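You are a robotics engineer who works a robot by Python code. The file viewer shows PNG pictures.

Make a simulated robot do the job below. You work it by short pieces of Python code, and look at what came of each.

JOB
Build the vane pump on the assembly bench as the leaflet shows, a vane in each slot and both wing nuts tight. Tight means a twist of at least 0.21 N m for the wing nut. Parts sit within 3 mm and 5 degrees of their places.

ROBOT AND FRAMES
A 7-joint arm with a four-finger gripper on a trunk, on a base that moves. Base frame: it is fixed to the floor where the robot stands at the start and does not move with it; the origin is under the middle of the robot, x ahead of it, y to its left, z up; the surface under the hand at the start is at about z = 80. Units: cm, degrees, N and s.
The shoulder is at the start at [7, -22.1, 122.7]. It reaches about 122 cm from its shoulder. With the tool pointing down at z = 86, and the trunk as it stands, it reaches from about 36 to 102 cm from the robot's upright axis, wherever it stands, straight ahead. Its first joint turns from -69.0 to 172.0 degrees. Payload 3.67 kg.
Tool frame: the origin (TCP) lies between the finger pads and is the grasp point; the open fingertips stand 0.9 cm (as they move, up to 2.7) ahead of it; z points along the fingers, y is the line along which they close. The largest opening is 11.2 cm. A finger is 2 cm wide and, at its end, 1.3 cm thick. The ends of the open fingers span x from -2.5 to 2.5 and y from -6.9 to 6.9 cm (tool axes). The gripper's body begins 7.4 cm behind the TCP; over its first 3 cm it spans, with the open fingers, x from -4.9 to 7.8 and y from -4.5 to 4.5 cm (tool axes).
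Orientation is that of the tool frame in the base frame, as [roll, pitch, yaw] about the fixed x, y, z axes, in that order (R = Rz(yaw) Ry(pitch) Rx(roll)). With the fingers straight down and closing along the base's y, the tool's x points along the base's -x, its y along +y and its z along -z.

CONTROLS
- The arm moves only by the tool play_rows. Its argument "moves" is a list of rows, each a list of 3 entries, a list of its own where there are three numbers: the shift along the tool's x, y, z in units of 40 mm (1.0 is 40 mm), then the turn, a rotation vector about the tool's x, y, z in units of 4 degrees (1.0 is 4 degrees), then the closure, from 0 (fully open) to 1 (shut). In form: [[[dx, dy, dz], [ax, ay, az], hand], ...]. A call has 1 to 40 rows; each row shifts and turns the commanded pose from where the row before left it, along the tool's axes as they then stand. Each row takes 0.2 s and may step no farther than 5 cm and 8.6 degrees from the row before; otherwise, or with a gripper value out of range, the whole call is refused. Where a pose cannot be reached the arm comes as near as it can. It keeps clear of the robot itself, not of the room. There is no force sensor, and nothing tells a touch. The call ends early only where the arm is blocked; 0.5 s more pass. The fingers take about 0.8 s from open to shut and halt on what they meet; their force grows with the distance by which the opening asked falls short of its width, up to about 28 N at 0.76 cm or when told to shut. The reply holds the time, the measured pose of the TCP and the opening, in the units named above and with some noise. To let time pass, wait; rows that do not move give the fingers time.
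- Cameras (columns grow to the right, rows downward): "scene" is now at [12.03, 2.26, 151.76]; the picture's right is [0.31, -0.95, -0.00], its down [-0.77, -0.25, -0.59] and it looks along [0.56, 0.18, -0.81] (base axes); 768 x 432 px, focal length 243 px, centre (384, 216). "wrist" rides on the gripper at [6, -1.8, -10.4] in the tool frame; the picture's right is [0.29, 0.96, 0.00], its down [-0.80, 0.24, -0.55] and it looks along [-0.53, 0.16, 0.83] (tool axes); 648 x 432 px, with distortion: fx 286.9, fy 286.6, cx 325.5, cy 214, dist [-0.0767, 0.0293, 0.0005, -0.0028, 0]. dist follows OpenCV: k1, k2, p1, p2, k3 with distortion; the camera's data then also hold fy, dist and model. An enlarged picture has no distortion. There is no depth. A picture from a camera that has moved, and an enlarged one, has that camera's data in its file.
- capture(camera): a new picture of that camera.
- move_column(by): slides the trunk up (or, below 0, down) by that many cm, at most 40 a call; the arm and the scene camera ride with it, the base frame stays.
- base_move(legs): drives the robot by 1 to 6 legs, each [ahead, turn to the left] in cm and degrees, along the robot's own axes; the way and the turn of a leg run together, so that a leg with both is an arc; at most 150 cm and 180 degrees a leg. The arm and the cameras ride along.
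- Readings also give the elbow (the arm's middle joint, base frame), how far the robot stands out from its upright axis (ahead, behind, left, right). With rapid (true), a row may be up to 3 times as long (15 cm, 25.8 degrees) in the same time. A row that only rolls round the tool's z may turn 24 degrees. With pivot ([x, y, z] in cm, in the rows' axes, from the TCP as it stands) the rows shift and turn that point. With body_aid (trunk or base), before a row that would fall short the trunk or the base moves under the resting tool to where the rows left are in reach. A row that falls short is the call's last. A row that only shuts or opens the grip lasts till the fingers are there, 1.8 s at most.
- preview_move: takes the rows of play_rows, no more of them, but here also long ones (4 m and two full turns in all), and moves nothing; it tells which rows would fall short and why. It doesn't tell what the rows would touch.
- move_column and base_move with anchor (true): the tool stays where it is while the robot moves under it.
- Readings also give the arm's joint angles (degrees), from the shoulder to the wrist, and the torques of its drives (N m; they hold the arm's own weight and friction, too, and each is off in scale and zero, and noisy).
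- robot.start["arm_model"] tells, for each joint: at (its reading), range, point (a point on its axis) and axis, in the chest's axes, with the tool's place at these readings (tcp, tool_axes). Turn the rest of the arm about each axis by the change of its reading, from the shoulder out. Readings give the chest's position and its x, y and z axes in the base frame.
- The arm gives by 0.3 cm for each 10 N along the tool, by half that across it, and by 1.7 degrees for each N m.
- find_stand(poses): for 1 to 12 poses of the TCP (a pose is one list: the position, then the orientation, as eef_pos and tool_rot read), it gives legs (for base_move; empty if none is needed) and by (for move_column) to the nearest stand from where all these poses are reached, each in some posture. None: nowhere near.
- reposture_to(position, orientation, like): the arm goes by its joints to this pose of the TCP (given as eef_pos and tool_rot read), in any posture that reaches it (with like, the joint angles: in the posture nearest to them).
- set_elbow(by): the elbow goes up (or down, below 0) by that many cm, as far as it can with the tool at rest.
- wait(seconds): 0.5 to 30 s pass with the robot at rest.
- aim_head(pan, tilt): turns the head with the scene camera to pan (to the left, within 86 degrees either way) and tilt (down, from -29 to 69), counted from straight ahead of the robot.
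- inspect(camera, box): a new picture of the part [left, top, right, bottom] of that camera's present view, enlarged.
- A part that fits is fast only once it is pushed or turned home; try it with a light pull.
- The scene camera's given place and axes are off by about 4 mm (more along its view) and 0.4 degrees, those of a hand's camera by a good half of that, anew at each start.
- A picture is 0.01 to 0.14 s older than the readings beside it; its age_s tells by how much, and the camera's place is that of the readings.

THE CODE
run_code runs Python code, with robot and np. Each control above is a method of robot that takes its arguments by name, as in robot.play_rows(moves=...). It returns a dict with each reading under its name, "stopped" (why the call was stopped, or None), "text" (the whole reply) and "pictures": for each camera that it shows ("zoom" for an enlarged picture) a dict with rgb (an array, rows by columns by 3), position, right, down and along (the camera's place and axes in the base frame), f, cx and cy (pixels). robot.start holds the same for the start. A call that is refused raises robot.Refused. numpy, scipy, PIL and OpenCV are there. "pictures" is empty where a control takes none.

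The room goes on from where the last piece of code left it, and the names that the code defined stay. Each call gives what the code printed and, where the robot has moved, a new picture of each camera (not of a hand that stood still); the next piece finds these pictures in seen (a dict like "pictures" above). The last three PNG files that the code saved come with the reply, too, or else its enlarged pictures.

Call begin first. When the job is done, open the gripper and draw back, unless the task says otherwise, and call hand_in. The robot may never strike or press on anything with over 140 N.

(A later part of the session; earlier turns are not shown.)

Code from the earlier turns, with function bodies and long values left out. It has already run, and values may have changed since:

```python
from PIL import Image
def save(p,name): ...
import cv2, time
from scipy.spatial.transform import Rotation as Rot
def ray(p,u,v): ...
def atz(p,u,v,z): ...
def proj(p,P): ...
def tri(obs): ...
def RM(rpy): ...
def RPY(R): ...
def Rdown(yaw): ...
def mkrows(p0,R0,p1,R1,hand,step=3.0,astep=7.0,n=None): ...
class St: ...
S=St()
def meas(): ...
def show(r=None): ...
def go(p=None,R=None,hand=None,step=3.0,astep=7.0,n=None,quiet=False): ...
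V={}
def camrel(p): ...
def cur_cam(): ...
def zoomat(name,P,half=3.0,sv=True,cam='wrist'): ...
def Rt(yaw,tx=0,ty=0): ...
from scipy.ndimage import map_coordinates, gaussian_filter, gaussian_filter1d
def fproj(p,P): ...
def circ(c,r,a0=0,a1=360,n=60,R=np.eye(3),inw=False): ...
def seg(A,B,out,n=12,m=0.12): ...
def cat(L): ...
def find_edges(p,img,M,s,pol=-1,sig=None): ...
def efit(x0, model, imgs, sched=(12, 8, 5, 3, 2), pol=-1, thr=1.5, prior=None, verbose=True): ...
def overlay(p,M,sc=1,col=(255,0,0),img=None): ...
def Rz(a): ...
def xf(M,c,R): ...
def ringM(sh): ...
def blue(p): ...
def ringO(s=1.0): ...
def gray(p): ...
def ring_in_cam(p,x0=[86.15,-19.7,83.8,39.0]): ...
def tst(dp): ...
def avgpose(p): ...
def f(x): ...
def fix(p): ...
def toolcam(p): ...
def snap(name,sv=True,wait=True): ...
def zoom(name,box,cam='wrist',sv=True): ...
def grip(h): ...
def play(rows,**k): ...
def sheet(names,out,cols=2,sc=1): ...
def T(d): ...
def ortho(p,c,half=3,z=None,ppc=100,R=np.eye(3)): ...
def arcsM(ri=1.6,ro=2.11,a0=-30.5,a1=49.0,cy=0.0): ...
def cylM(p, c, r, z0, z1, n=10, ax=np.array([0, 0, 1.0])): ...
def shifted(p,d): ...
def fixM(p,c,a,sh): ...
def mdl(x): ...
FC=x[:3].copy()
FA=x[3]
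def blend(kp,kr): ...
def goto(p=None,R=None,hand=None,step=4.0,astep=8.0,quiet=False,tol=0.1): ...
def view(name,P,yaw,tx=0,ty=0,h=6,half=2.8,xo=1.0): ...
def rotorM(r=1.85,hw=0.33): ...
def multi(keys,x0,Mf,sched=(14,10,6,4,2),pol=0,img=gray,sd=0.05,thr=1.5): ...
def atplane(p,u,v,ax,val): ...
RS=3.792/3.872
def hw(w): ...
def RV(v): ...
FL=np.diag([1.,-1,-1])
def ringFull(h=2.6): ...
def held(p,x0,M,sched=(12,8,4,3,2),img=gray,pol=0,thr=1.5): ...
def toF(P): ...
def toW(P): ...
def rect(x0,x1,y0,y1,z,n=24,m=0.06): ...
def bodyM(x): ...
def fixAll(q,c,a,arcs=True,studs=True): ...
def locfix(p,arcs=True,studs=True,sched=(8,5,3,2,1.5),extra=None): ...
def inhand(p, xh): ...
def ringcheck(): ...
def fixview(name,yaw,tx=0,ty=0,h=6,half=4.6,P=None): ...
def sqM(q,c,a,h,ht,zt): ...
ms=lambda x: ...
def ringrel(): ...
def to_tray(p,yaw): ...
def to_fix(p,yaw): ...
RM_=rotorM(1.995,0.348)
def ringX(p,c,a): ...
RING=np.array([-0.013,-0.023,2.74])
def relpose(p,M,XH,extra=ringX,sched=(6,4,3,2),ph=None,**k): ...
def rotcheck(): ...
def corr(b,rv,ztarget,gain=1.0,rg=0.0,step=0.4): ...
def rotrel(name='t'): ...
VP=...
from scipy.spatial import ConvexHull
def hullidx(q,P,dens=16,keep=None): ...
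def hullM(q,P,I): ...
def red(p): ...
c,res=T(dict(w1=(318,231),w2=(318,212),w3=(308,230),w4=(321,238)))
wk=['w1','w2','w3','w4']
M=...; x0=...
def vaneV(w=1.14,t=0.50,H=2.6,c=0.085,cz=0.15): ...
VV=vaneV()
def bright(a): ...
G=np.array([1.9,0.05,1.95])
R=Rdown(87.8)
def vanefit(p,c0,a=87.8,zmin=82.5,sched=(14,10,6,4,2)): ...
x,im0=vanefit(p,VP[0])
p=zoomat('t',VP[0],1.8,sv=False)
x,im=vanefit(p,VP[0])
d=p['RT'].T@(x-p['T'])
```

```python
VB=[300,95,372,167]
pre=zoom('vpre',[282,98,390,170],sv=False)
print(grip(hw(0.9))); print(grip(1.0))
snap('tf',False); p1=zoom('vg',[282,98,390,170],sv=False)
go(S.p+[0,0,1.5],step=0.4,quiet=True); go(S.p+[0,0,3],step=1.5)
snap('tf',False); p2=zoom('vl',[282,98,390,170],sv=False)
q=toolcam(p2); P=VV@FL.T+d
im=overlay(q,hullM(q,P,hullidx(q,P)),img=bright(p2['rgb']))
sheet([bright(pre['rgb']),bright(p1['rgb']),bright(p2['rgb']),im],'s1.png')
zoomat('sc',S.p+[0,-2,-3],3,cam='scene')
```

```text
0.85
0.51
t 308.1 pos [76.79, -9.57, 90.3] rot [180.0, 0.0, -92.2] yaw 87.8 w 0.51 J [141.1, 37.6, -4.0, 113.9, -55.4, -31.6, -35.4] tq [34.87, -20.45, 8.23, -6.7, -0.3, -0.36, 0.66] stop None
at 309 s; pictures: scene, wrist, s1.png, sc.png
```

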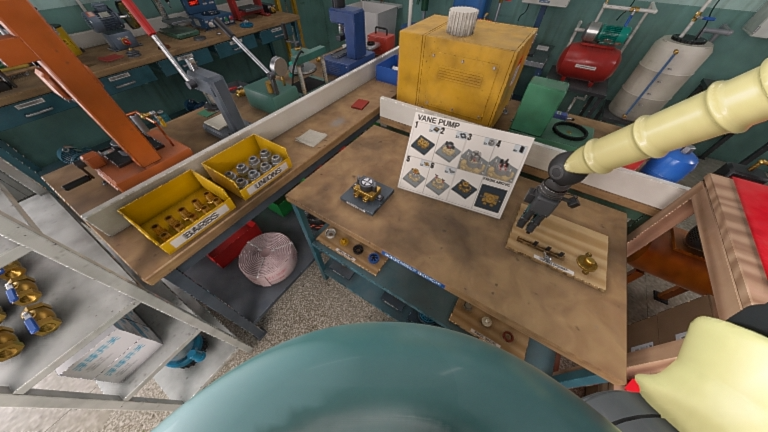

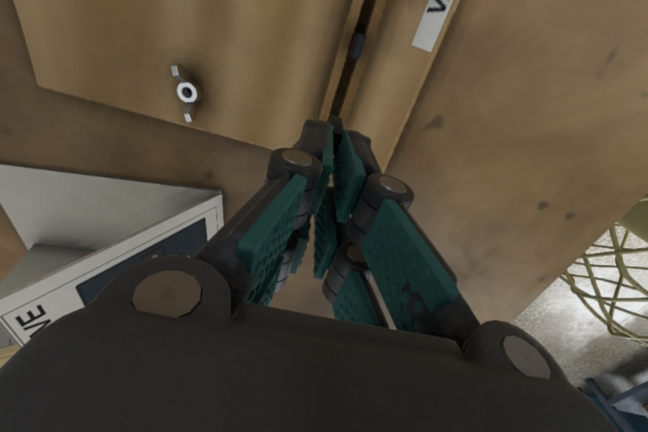

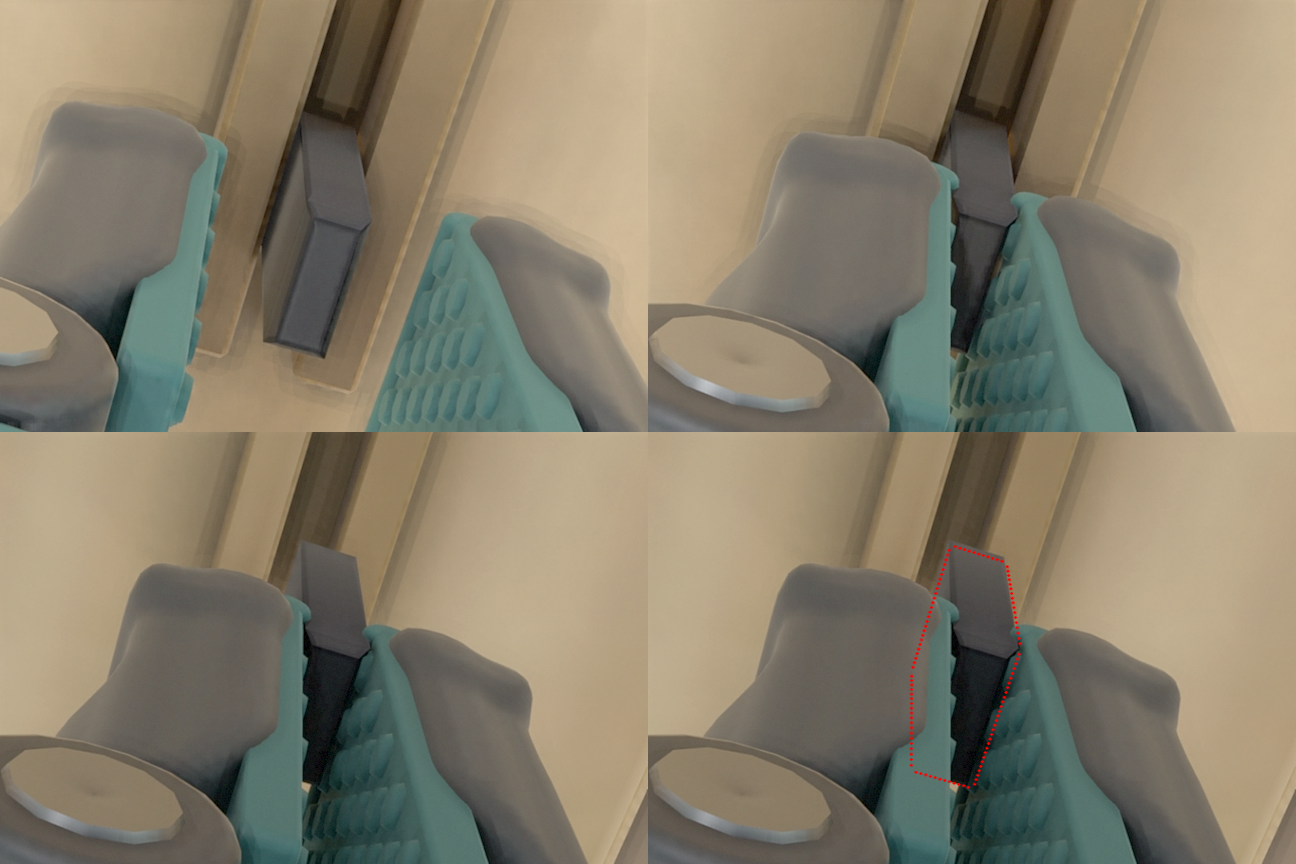

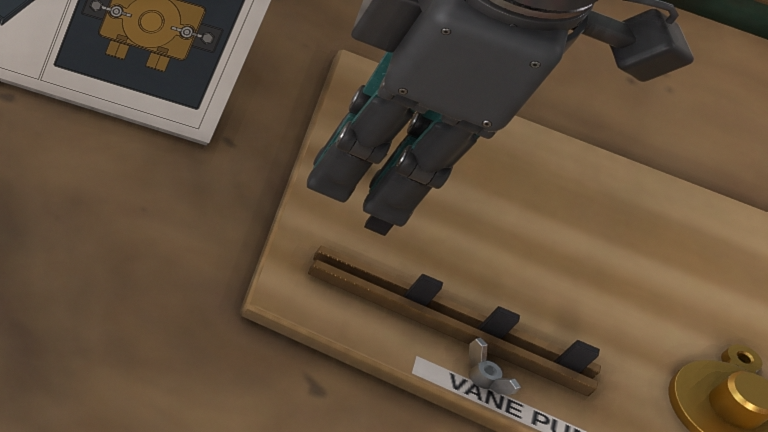

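```python
k5=shifted(V['k5'],V['k4s']['position']-V['k4']['position'])
RO_=np.array([-0.026,-0.22,2.66]); RA=-0.36
im=ortho(k5,toW(RO_),2.6,ppc=160,R=Rz(FA+RA)); im=bright(im)
for r in (0.78,2.0):
    for s in (1,-1):
        k=int(416+s*r*160); cv2.line(im,(k,376),(k,456),(255,0,0),1); cv2.line(im,(376,k),(456,k),(255,0,0),1)
Image.fromarray(im).save('s2.png')
def vaneHeldM(n=10):
    w,t,H,cz=1.14,0.5,2.6,0.15
    return cat([seg((w/2,-t/2,-H+cz),(w/2,t/2,-H+cz),(1,0,0),n,0.15),seg((w/2,-t/2,-H+cz),(w/2,-t/2,-0.9),(0,-1,0),n,0.08),seg((w/2,t/2,-H+cz),(w/2,t/2,-1.4),(0,1,0),n,0.08)])
def vaneheld(p,d0):
    q=toolcam(p); M=vaneHeldM()
    mk=lambda x:[(q,xf(M,np.array([x[0],x[1],d0[2]]),FL))]
    x=efit(d0[:2],mk,[np.log(gray(p)+10)*40],sched=(8,5,3,2),pol=0,thr=0.8)
    return np.array([x[0],x[1],d0[2]]),overlay(*mk(x)[0],img=bright(p['rgb']))
goto(S.p+[-6,0,5])
snap('tf',False); p=zoom('vl',[282,98,390,170],sv=False)
DV,im=vaneheld(p,d); print(DV,d); Image.fromarray(im).save('s1.png')
def slotpose(k,r=1.42,z=3.6):
    # k: direction of the slot in the fixture frame (deg); returns tool pose for vane bottom at height z
    a=FA+RA+k; R=Rdown(((a+180)+100)%360-100)
    b=toW(RO_*[1,1,0]+Rz(RA+k)@[r,0,0]+[0,0,z])
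    return b-R@(DV+[0,0,2.6]),R
tp,R=slotpose(180,z=4.6)
to_fix(tp,R)
```

```text
t 310.1 pos [70.75, -9.58, 95.46] rot [180.0, -0.1, -92.2] yaw 87.8 w 0.51 J [150.2, 35.1, -7.6, 123.2, -56.1, -31.2, -31.9] tq [32.89, -21.15, 6.6, -7.19, -0.35, -0.23, 0.67] stop None
fit: n 28 / 30 med|r| 0.09 px inl 1.00
[1.904 0.032 2.014] [1.867 0.07  2.014]
t 316.8 pos [68.75, 47.85, 94.56] rot [-179.8, 0.0, -93.3] yaw 86.7 w 0.51 J [119.6, -3.1, 30.7, 78.8, -33.7, -49.4, -14.2] tq [53.2, 8.0, 6.75, -13.05, -0.15, -0.29, 0.53] stop None
at 317 s; pictures: scene, wrist, s2.png, s1.png
```

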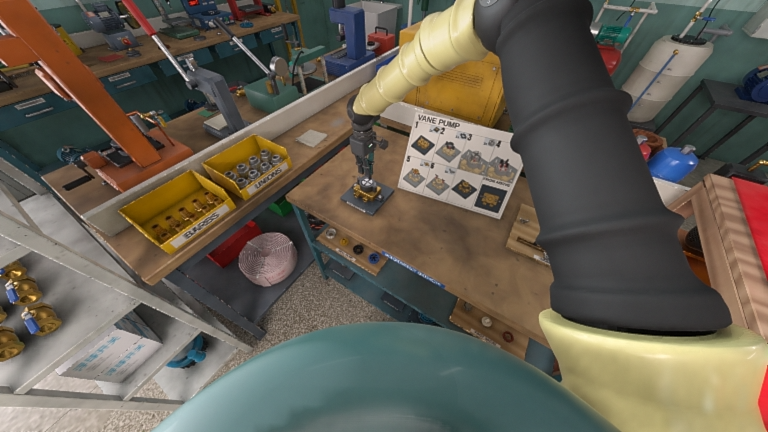

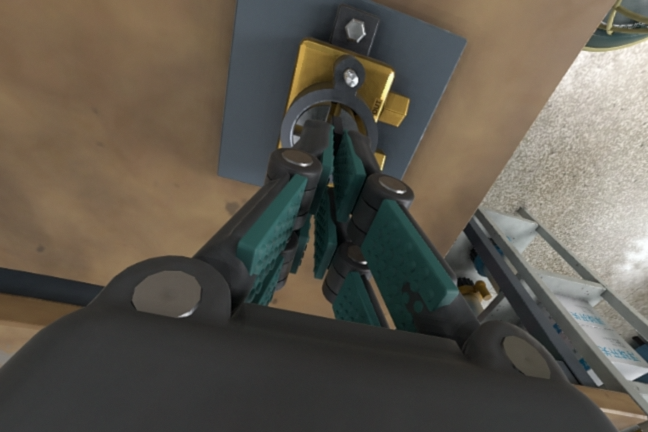

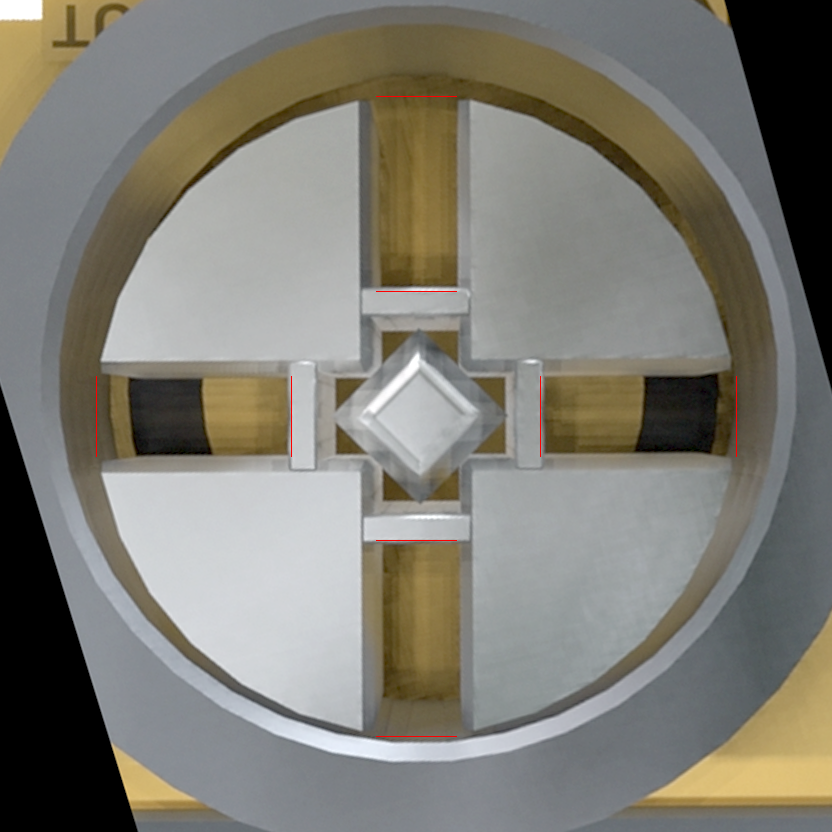

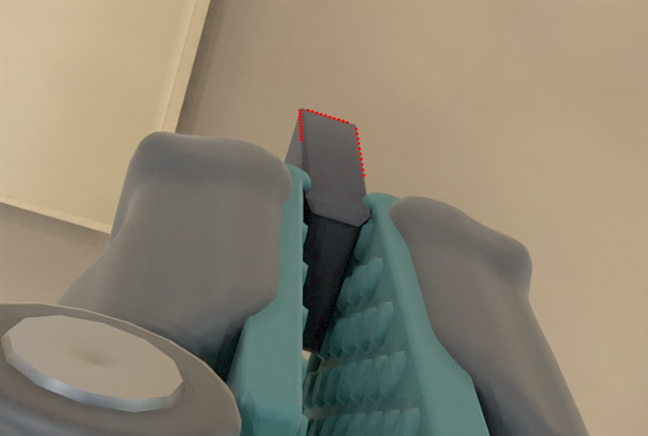

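```python
def vanecheck(k,r=1.43):
    snap('tf',False); p=zoom('t',[205,15,475,195],sv=False)
    x,im=locfix(p,arcs=False,extra=ringX,sched=(6,4,3,2,1.5))
    pz=zoom('tz',[282,88,390,160],sv=False)
    dv,imz=vaneheld(pz,DV)
    bw=p['T']+p['RT']@(dv+[0,0,2.6])
    Rs=Rz(x[3]+RA+k); org=x[:3]+Rz(x[3])@(RO_*[1,1,0])
    b=Rs.T@(bw-org)-[r,0,0]
    rv=Rot.from_matrix(Rs.T@p['RT']@FL).as_rotvec(degrees=True)
    imz=overlay(pz,xf(RM_,org+[0,0,2.66],Rz(x[3]+RA)),col=(0,255,0),img=imz)
    sheet([im,imz],'s1.png')
    print('cmd',S.p,'T',p['T'],'vane bottom (radial,side,z)',b,'rv',rv,'slip',dv-DV,'tq',S.r['joint torques'])
    return b,rv,dv-DV
def vcorr(k,b,rv,zt,gain=1.0,rg=0.0,step=0.4):
    Rs=Rz(FA+RA+k)
    dp=Rs@np.array([-b[0]*gain,-b[1]*gain,zt-b[2]])
    Rn=RV(Rs@(-np.array(rv)*rg))@S.R
    dp=dp+(S.R-Rn)@(DV+[0,0,2.6])
    go(S.p+dp,Rn,step=step,quiet=True)
def valign(k,r=1.43,tol=0.045):
    b,rv,sl=vanecheck(k,r); vcorr(k,b,rv,3.1,1.0,0.7); b,rv,sl=vanecheck(k,r)
    for it in range(5):
        if np.abs(b[:2]).max()<tol: break
        vcorr(k,b,rv,3.0,0.8); b,rv,sl=vanecheck(k,r)
    return b,rv,sl
b,rv,sl=valign(180)
```

```text
fit: n 203 / 610 med|r| 0.16 px inl 0.99
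fit: n 19 / 30 med|r| 0.12 px inl 1.00
cmd [68.728 47.84  94.45 ] T [68.741 47.772 94.532] vane bottom (radial,side,z) [-0.023  0.02   4.636] rv [0.133 0.023 0.199] slip [ 0.008 -0.007  0.   ] tq [54.15, 6.32, 7.63, -11.05, -0.22, -0.19, 0.62]
fit: n 192 / 610 med|r| 0.16 px inl 0.99
fit: n 18 / 30 med|r| 0.15 px inl 0.94
cmd [68.719 47.82  92.914] T [68.713 47.763 92.992] vane bottom (radial,side,z) [0.03  0.039 3.119] rv [0.088 0.023 0.207] slip [ 0.008 -0.007  0.   ] tq [53.84, 7.22, 7.26, -12.02, -0.35, -0.13, 0.7]
at 319 s; pictures: scene, wrist, s1.png
```

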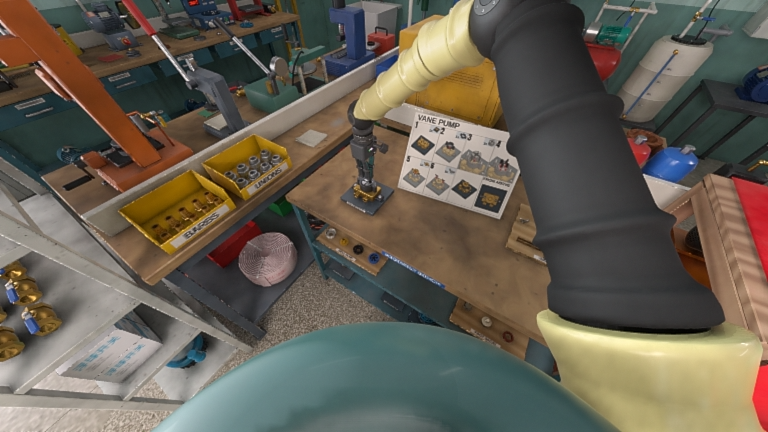

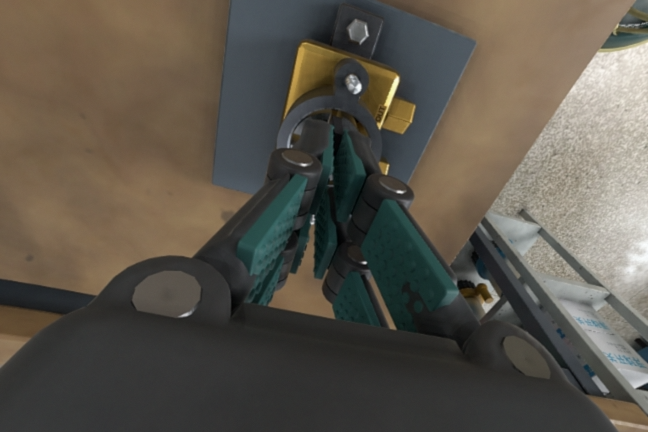

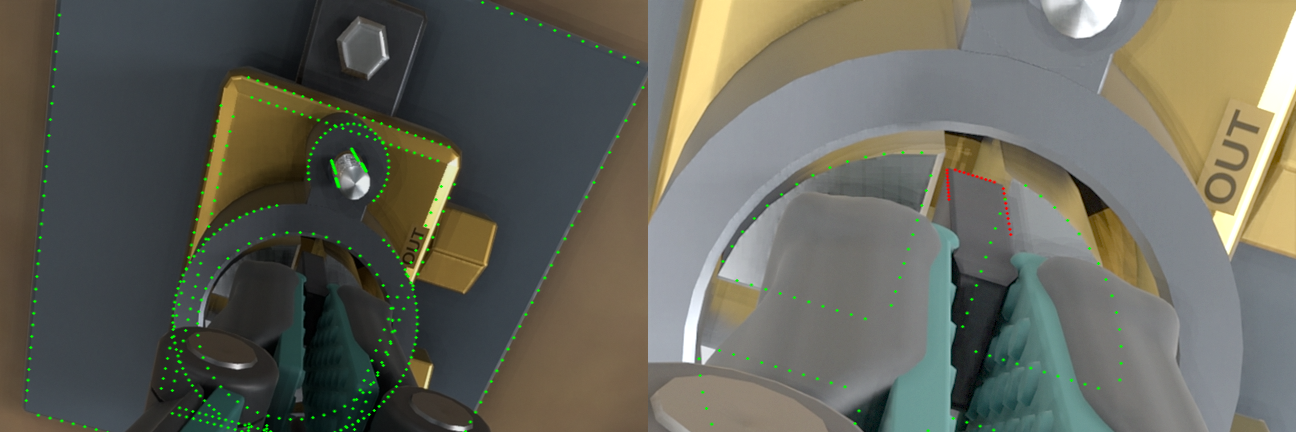

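```python
def vinsert(k,b,rv,r=1.43,zs=(2.5,2.1,1.5,0.95)):
    for zt in zs:
        vcorr(k,b,rv,zt,0.5,step=0.2); b,rv,sl=vanecheck(k,r)
        if b[2]-zt>0.2 or np.abs(sl[:2]).max()>0.08: print('CHECK'); return False,b,rv
    return True,b,rv
ok,b,rv=vinsert(180,b,rv)
```

```text
fit: n 184 / 610 med|r| 0.17 px inl 0.98
fit: n 26 / 30 med|r| 0.14 px inl 0.96
cmd [68.701 47.836 92.295] T [68.711 47.738 92.339] vane bottom (radial,side,z) [0.079 0.039 2.492] rv [ 0.084 -0.033  0.166] slip [ 0.007 -0.006  0.   ] tq [54.9, 7.9, 6.98, -12.59, -0.3, -0.36, 0.67]
fit: n 190 / 610 med|r| 0.16 px inl 0.98
fit: n 24 / 30 med|r| 0.12 px inl 0.92
cmd [68.684 47.877 91.902] T [68.595 47.768 91.964] vane bottom (radial,side,z) [ 0.014 -0.044  2.092] rv [ 0.127 -0.024  0.205] slip [ 0.004 -0.003  0.   ] tq [54.62, 6.82, 7.66, -11.88, -0.23, -0.36, 0.73]
fit: n 183 / 610 med|r| 0.15 px inl 0.99
fit: n 21 / 30 med|r| 0.13 px inl 0.95
cmd [68.706 47.882 91.311] T [68.776 47.888 91.379] vane bottom (radial,side,z) [-0.084  0.072  1.548] rv [ 0.084 -0.129  0.199] slip [ 0.003 -0.006  0.   ] tq [55.18, 7.16, 8.44, -11.94, -0.18, 0.28, 0.49]
fit: n 150 / 610 med|r| 0.15 px inl 0.98
fit: n 14 / 30 med|r| 0.33 px inl 1.00
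cmd [68.667 47.842 90.713] T [68.668 47.891 90.776] vane bottom (radial,side,z) [-0.118 -0.041  0.861] rv [ 0.091 -0.104  0.155] slip [-0.057  0.028  0.   ] tq [53.65, 5.78, 8.14, -11.22, -0.48, -0.23, 0.64]
at 325 s; pictures: scene, wrist, s1.png
```

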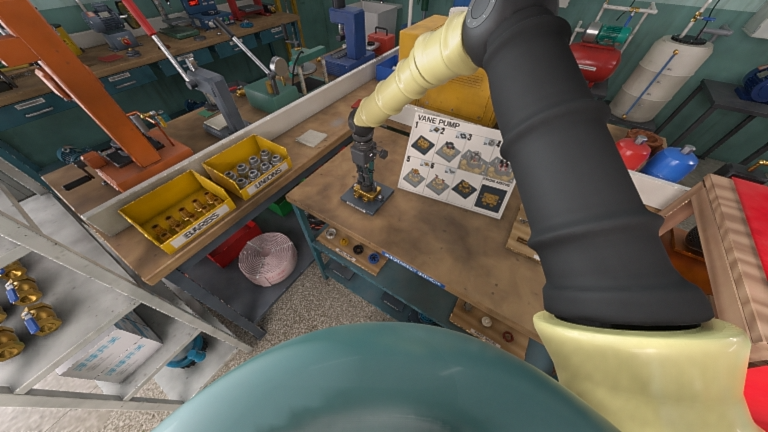

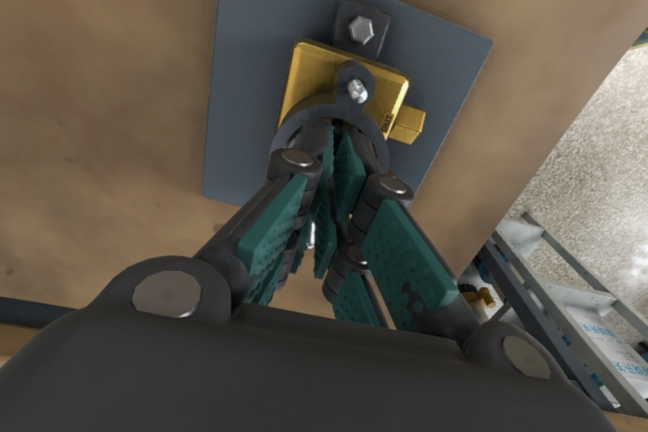

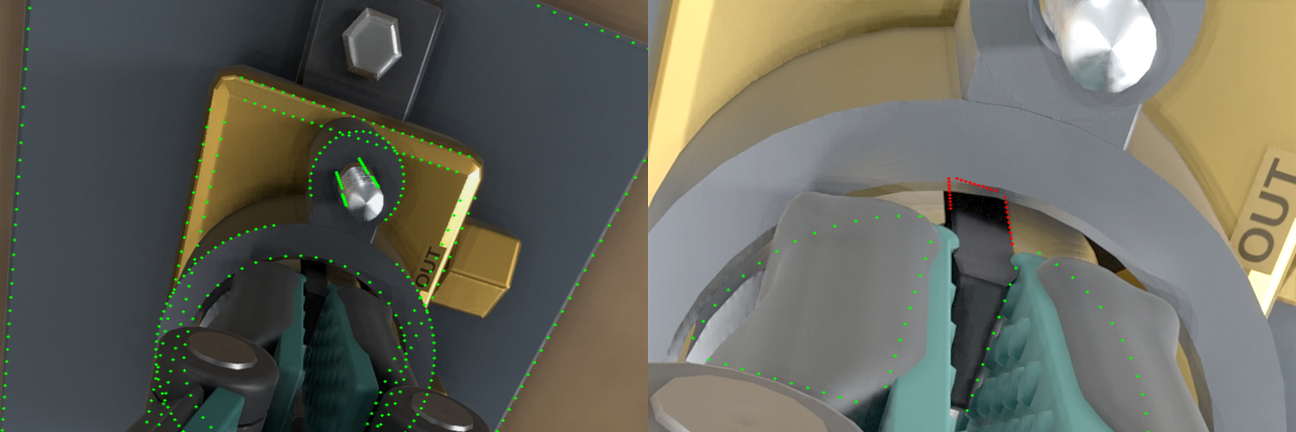

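```python
def vrelease(name):
    print(grip(hw(1.4)))
    go(S.p+[0,0,3.5],step=0.8,quiet=True); grip(hw(7))
    rr=rotrel(name); p=zoomat(name+'z',toW(RO_),2.6,sv=False)
    Image.fromarray(bright(p['rgb'])).save('s1.png')
    return rr
rr=vrelease('m1')
```

```text
1.39
fit: n 223 / 610 med|r| 0.14 px inl 0.96
fit: n 123 / 136 med|r| 0.16 px inl 0.98
[-0.095 -0.001 -0.014  0.272] rotor [ 0.033 -0.273  2.673] -0.3119699107681839
at 328 s; pictures: scene, wrist, s1.png
```

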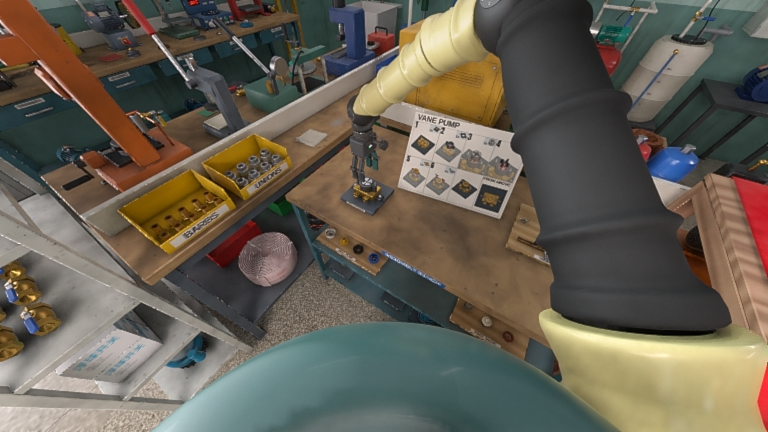

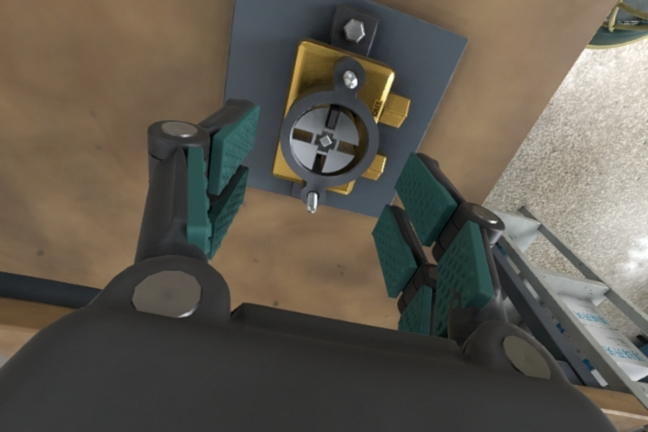

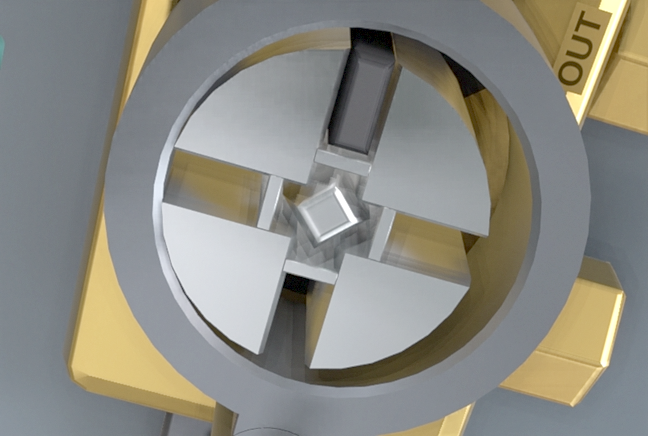

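```python
def update_rr(name):
    global RO_,RA,RING,RINGA
    p=V[name]; x,im=locfix(p,arcs=False)
    y=efit([*(x[:3]+Rz(FA)@RING),FA],lambda y:[(p,xf(ringO(RS),y[:3],Rz(y[3])))],[gray(p)],sched=(6,4,3,2),pol=0)
    z=efit([*(x[:3]+Rz(FA)@RO_),FA+RA],lambda y:[(p,xf(RM_,y[:3],Rz(y[3])))],[gray(p)],sched=(8,6,4,3,2),pol=0)
    RING=Rz(x[3]).T@(y[:3]-x[:3]); RINGA=y[3]-x[3]; RO_=Rz(x[3]).T@(z[:3]-x[:3]); RA=z[3]-x[3]
    print('fix',x-[*FC,FA],'ring',RING,RINGA,'rotor',RO_,RA)
def ringX(p,c,a):
    return xf(cat([ringO(RS),circ((0,0,0),2.35,n=50,inw=True)]),c+Rz(a)@RING,Rz(a+RINGA))
update_rr('m1')
def curyaw():
    y=np.degrees(np.arctan2(-S.R[1,0],-S.R[0,0])); return (y+120)%360-120
def yawof(R): return (np.degrees(np.arctan2(-R[1,0],-R[0,0]))+120)%360-120
def to_tray(p,yaw):
    y0=curyaw(); ym=(y0+yaw)/2
    goto([S.p[0]-3,S.p[1],99],y0+(ym-y0)*0.3,quiet=True); goto((65,20,99),ym,quiet=True,step=4.5); goto((65,-6,99),yaw,quiet=True,step=4.5); goto([p[0],p[1],max(p[2],95)],yaw,quiet=True); goto(p,yaw)
def to_fix(p,R):
    yaw=R if np.isscalar(R) else yawof(R); y0=curyaw(); ym=(y0+yaw)/2
    goto([S.p[0],S.p[1],max(S.p[2],95)],quiet=True); goto((66,-8,98),y0,quiet=True); goto((65,18,98),ym,quiet=True,step=4.5); goto([65,p[1]-4,98],yaw,quiet=True,step=4.5); goto(p,R)
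def vpick(c0,openw=1.5):
    global DV
    R=Rdown(87.8); c0=np.array([c0[0],c0[1],83.92])
    grip(hw(2.6)); to_tray(c0-R@G+[0,0,2.2],87.8)
    snap('tf',False); p=zoomat('t',c0,1.8,sv=False)
    x,im0=vanefit(p,c0,sched=(20,14,10,6,4,2)); d=p['RT'].T@(x-p['T']); print(x,'in tool',d)
    assert np.linalg.norm(x-c0)<0.3
    grip(hw(openw))
    go(S.p+p['RT']@(d-G),step=0.6,quiet=True)
    for it in range(3):
        snap('tf',False); p=zoomat('t',c0,1.8,sv=False)
        x,im=vanefit(p,x); d=p['RT'].T@(x-p['T']); print(x,'in tool',d)
        if abs(d[0]-G[0])<0.12 and abs(d[1]-G[1])<0.07 and abs(d[2]-G[2])<0.12: break
        go(S.p+p['RT']@(d-G),quiet=True)
    sheet([bright(im0),bright(im)],'s1.png')
    return d
def vlift(d):
    global DV
    print(grip(hw(0.9)),grip(1.0))
    go(S.p+[0,0,1.5],step=0.4,quiet=True); go(S.p+[0,0,3],step=1.5,quiet=True); goto(S.p+[-6,0,5])
    snap('tf',False); p=zoom('vl',[282,98,390,170],sv=False)
    DV,im=vaneheld(p,d); print(DV,d); Image.fromarray(im).save('s2.png')
d=vpick(VP[1])
```

```text
fit: n 122 / 420 med|r| 0.17 px inl 0.98
fit: n 106 / 140 med|r| 0.11 px inl 0.97
fit: n 121 / 136 med|r| 0.16 px inl 0.98
fix [-0.027 -0.034  0.028  0.288] ring [0.016 0.047 2.712] -0.30882969154036743 rotor [ 0.061 -0.203  2.634] -0.3255636945650906
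t 337.6 pos [76.39, -13.47, 87.9] rot [180.0, 0.1, -92.1] yaw 87.9 w 2.56 J [141.1, 40.7, -7.1, 114.1, -58.6, -29.8, -36.5] tq [33.06, -22.69, 7.58, -5.49, -0.38, -0.15, 0.63] stop None
fit: n 30 / 52 med|r| 0.15 px inl 0.93
[ 76.286 -15.316  83.92 ] in tool [1.886 0.016 4.016]
fit: n 30 / 55 med|r| 0.04 px inl 1.00
[ 76.164 -15.325  83.92 ] in tool [1.905 0.457 2.145]
fit: n 31 / 54 med|r| 0.08 px inl 1.00
[ 76.189 -15.353  83.92 ] in tool [ 1.882 -0.034  2.085]
fit: n 25 / 54 med|r| 0.12 px inl 0.96
[ 76.179 -15.338  83.92 ] in tool [ 1.938 -0.019  1.911]
at 343 s; pictures: scene, wrist, s1.png
```

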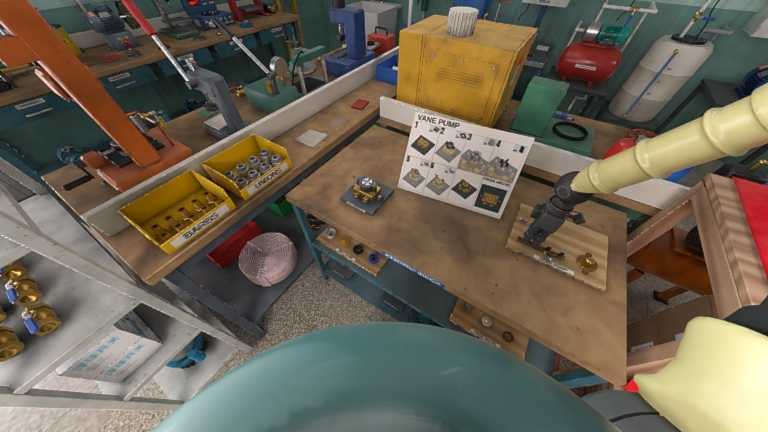

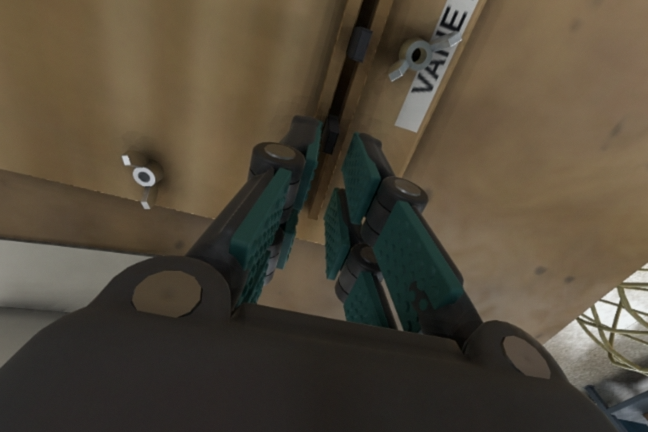

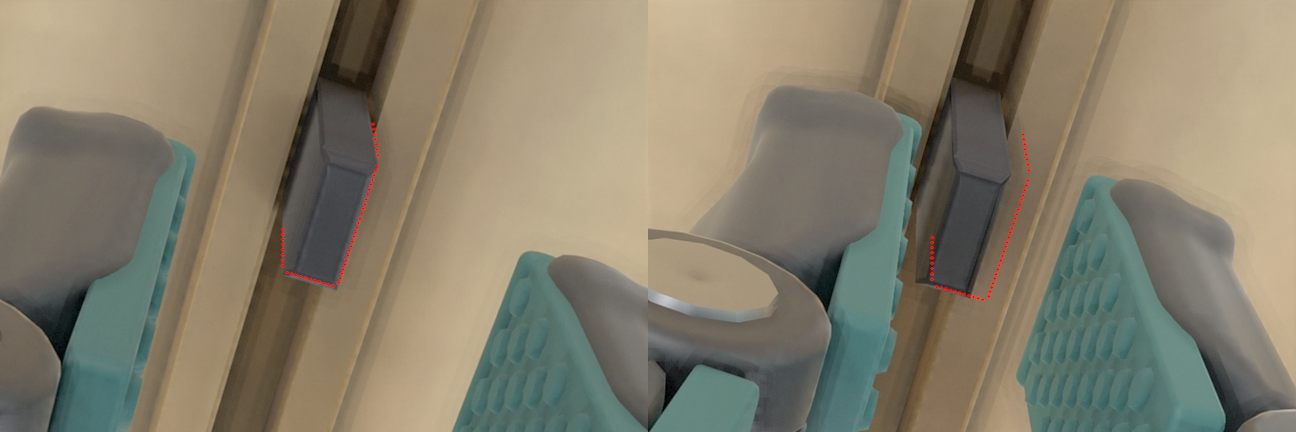

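```python
def chroma(p):
    a=np.asarray(p['rgb']).astype(float); return gaussian_filter(np.clip(np.log(a[...,0]+8)-np.log(a[...,2]+8),0,0.45),0.7)*100
def vanefit(p,c0,a=87.8,zmin=82.5,sched=(14,10,6,4,2)):
    x=np.array(c0[:2],float); img=chroma(p)
    for rep in range(2):
        P=lambda x:VV@Rz(a).T+[x[0],x[1],c0[2]]
        I=hullidx(p,P(x),keep=lambda X:X[2]>zmin)
        x=efit(x,lambda x:[(p,hullM(p,P(x),I))],[img],sched=sched if rep==0 else (4,2),pol=1,thr=1.5,verbose=rep==1)
    return np.array([x[0],x[1],c0[2]]),overlay(p,hullM(p,P(x),I))
def vcenter(c0,n=4):
    x=np.array([c0[0],c0[1],83.92])
    for it in range(n):
        snap('tf',False); p=zoomat('t',x,1.8,sv=False)
        x,im=vanefit(p,x,sched=(24,16,10,6,4,2)); d=p['RT'].T@(x-p['T']); print(x,'in tool',d,'T',p['T'],'cmd',S.p)
        if (abs(d[0]-G[0])<0.12 and abs(d[1]-G[1])<0.07 and abs(d[2]-G[2])<0.12) or it==n-1: break
        go(S.p+p['RT']@(d-G)*0.8,quiet=True)
    Image.fromarray(bright(im)).save('s1.png')
    return d
d=vcenter(VP[1])
```

```text
fit: n 24 / 54 med|r| 0.26 px inl 0.96
[ 76.332 -15.322  83.92 ] in tool [ 1.921 -0.172  1.921] T [ 76.239 -13.398  85.845] cmd [ 76.196 -13.439  85.623]
fit: n 34 / 56 med|r| 0.16 px inl 1.00
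[ 76.391 -15.36   83.92 ] in tool [1.845 0.14  1.966] T [ 76.605 -13.525  85.889] cmd [ 76.373 -13.464  85.645]
fit: n 28 / 54 med|r| 0.39 px inl 0.96
[ 76.361 -15.354  83.92 ] in tool [ 1.939 -0.005  1.901] T [ 76.433 -13.419  85.824] cmd [ 76.302 -13.417  85.633]
at 346 s; pictures: scene, wrist, s1.png
```

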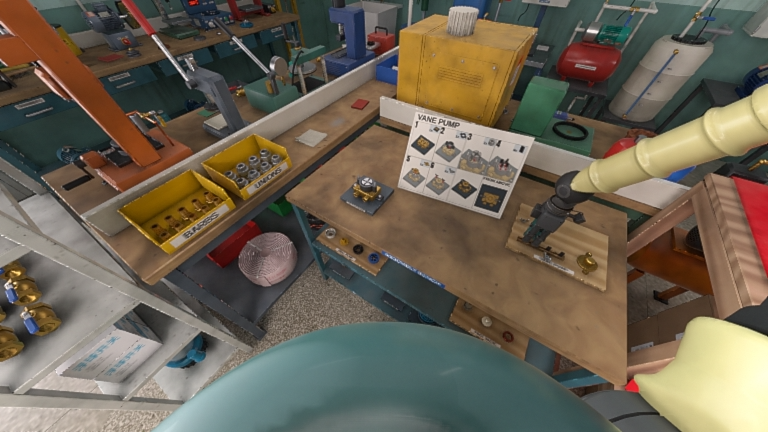

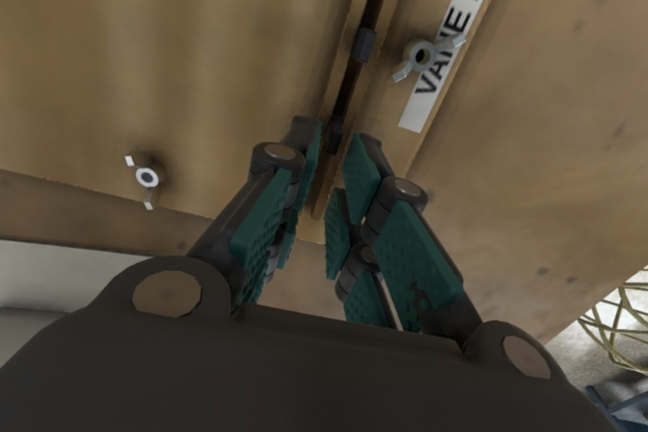

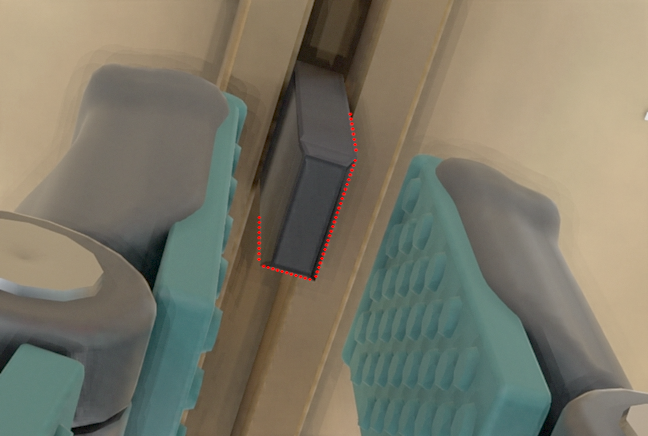

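```python
vlift(d)
assert np.abs(DV-d).max()<0.15 and 0.4<S.r['width']<0.6
tp,R=slotpose(0,z=4.8); print(tp,yawof(R))
to_fix(tp,R)
b,rv,sl=valign(0)
```

```text
0.94 0.5
t 350.5 pos [70.36, -13.43, 95.24] rot [180.0, -0.1, -92.2] yaw 87.8 w 0.5 J [153.4, 37.8, -12.0, 124.1, -58.2, -31.6, -34.1] tq [28.69, -24.5, 7.66, -6.61, -0.31, -0.14, 0.64] stop None
fit: n 21 / 30 med|r| 0.17 px inl 0.81
[ 1.951 -0.036  1.901] [ 1.939 -0.005  1.901]
[68.649 46.911 94.49 ] -93.45535427901518
t 362.5 pos [68.65, 46.93, 94.53] rot [179.8, -0.1, 86.5] yaw -93.5 w 0.5 J [124.9, -12.9, 16.5, 80.5, -9.3, -43.8, 150.2] tq [50.87, 10.27, 0.17, -12.49, -0.17, -0.08, 0.4] stop None
fit: n 181 / 610 med|r| 0.20 px inl 1.00
fit: n 21 / 30 med|r| 0.09 px inl 0.90
cmd [68.649 46.919 94.506] T [68.622 46.801 94.422] vane bottom (radial,side,z) [-0.068  0.043  4.751] rv [-0.185 -0.065  0.161] slip [0.001 0.005 0.   ] tq [50.97, 10.93, 0.44, -11.76, -0.39, -0.09, 0.5]
fit: n 184 / 610 med|r| 0.30 px inl 0.99
fit: n 22 / 30 med|r| 0.16 px inl 0.95
cmd [68.703 46.987 92.857] T [68.557 46.907 92.9  ] vane bottom (radial,side,z) [0.03  0.01  3.279] rv [-0.124 -0.184  0.221] slip [0.002 0.007 0.   ] tq [51.86, 11.38, 2.07, -12.62, -0.31, -0.31, 0.68]
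at 365 s; pictures: scene, wrist, s2.png, s1.png
```

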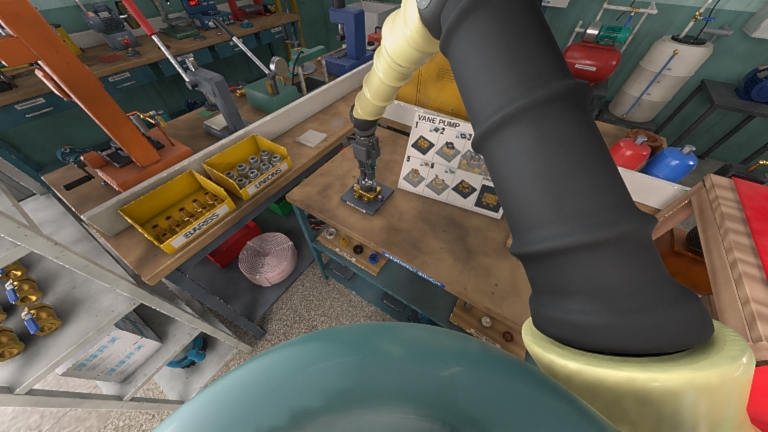

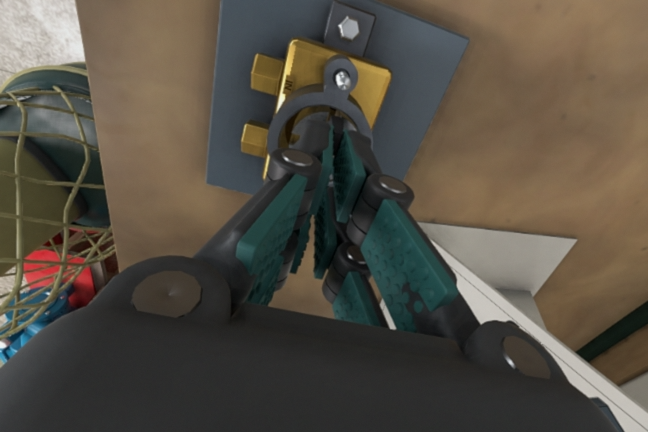

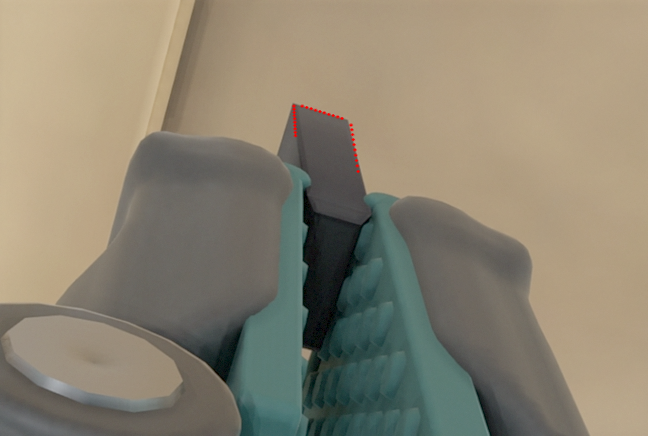

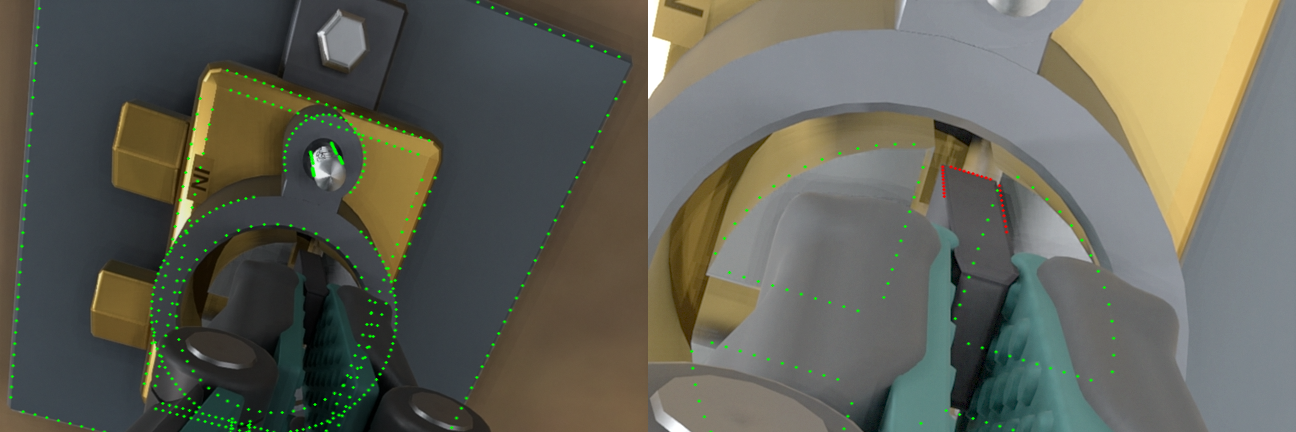

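```python
def vanecheck(k,r=1.43):
    snap('tf',False); p=zoom('t',[205,15,475,195],sv=False)
    x,im=locfix(p,arcs=False,extra=ringX,sched=(6,4,3,2,1.5))
    pz=zoom('tz',[282,88,390,160],sv=False)
    dv,imz=vaneheld(pz,DV)
    bw=p['T']+p['RT']@(dv+[0,0,2.6])
    Rs=Rz(x[3]+RA+k); org=x[:3]+Rz(x[3])@(RO_*[1,1,0])
    b=Rs.T@(bw-org)-[r,0,0]
    tilt=np.degrees(np.arctan((0.035-DV[1])/2.1))
    rv=Rot.from_matrix(Rs.T@p['RT']@RV([tilt,0,0])@FL).as_rotvec(degrees=True)
    imz=overlay(pz,xf(RM_,org+[0,0,2.66],Rz(x[3]+RA)),col=(0,255,0),img=imz)
    sheet([im,imz],'s1.png')
    print('cmd',S.p,'T',p['T'],'vane bottom (radial,side,z)',b,'rv',rv,'slip',dv-DV,'tq',S.r['joint torques'])
    return b,rv,dv-DV
b,rv,sl=valign(0)
if np.abs(b[:2]).max()<0.06: ok,b,rv=vinsert(0,b,rv,zs=(2.5,2.1,1.5,1.05))
```

```text
fit: n 180 / 610 med|r| 0.31 px inl 0.98
fit: n 16 / 30 med|r| 0.08 px inl 0.94
cmd [68.703 46.987 92.857] T [68.557 46.907 92.915] vane bottom (radial,side,z) [0.026 0.005 3.288] rv [ 1.807 -0.182  0.189] slip [0.001 0.008 0.   ] tq [51.55, 11.67, 0.88, -11.71, -0.18, -0.1, 0.68]
fit: n 198 / 610 med|r| 0.25 px inl 0.99
fit: n 13 / 30 med|r| 0.12 px inl 0.85
cmd [68.604 46.977 92.673] T [68.518 46.802 92.757] vane bottom (radial,side,z) [-0.035  0.055  3.081] rv [ 0.821  0.213 -0.191] slip [ 0.001 -0.016  0.   ] tq [52.39, 11.34, 0.49, -11.99, -0.36, -0.14, 0.49]
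fit: n 192 / 610 med|r| 0.26 px inl 0.99
fit: n 19 / 30 med|r| 0.12 px inl 0.95
cmd [68.65  47.003 92.592] T [68.622 46.844 92.644] vane bottom (radial,side,z) [ 0.01  -0.103  2.939] rv [ 0.833  0.25  -0.19 ] slip [0.001 0.013 0.   ] tq [51.55, 11.24, 1.06, -12.98, -0.31, -0.24, 0.7]
fit: n 181 / 610 med|r| 0.29 px inl 0.98
fit: n 18 / 30 med|r| 0.13 px inl 0.94
cmd [68.567 46.999 92.653] T [68.508 46.946 92.69 ] vane bottom (radial,side,z) [0.043 0.03  3.038] rv [ 0.806  0.165 -0.172] slip [0.001 0.01  0.   ] tq [52.66, 11.91, 0.83, -13.01, -0.22, -0.28, 0.66]
fit: n 180 / 610 med|r| 0.28 px inl 0.99
fit: n 21 / 30 med|r| 0.20 px inl 0.90
cmd [68.581 46.977 92.115] T [68.459 46.874 92.136] vane bottom (radial,side,z) [-0.023  0.064  2.445] rv [ 0.805  0.183 -0.191] slip [-0.001  0.01   0.   ] tq [51.3, 10.49, -0.07, -13.33, -0.26, -0.24, 0.55]
fit: n 171 / 610 med|r| 0.27 px inl 0.97
fit: n 22 / 30 med|r| 0.12 px inl 0.86
cmd [68.614 46.986 91.77 ] T [68.484 46.803 91.818] vane bottom (radial,side,z) [-0.016  0.002  2.155] rv [ 0.856  0.146 -0.185] slip [-0.001  0.017  0.   ] tq [52.39, 11.66, 0.15, -12.84, -0.37, -0.03, 0.6]
fit: n 151 / 610 med|r| 0.20 px inl 0.97
numpy/_core/fromnumeric.py:3860: RuntimeWarning: Mean of empty slice.
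  return _methods._mean(a, axis=axis, dtype=dtype,
numpy/_core/_methods.py:144: RuntimeWarning: invalid value encountered in scalar divide
  ret = ret.dtype.type(ret / rcount)
fit: n 0 / 30 med|r| nan px inl nan
cmd [68.615 46.994 91.115] T [68.473 46.907 91.176] vane bottom (radial,side,z) [0.374 0.135 1.501] rv [ 0.857  0.212 -0.248] slip [ 0.295 -0.138  0.   ] tq [51.84, 11.59, 0.78, -12.43, -0.27, -0.27, 0.51]
CHECK
at 373 s; pictures: scene, wrist, s1.png
```

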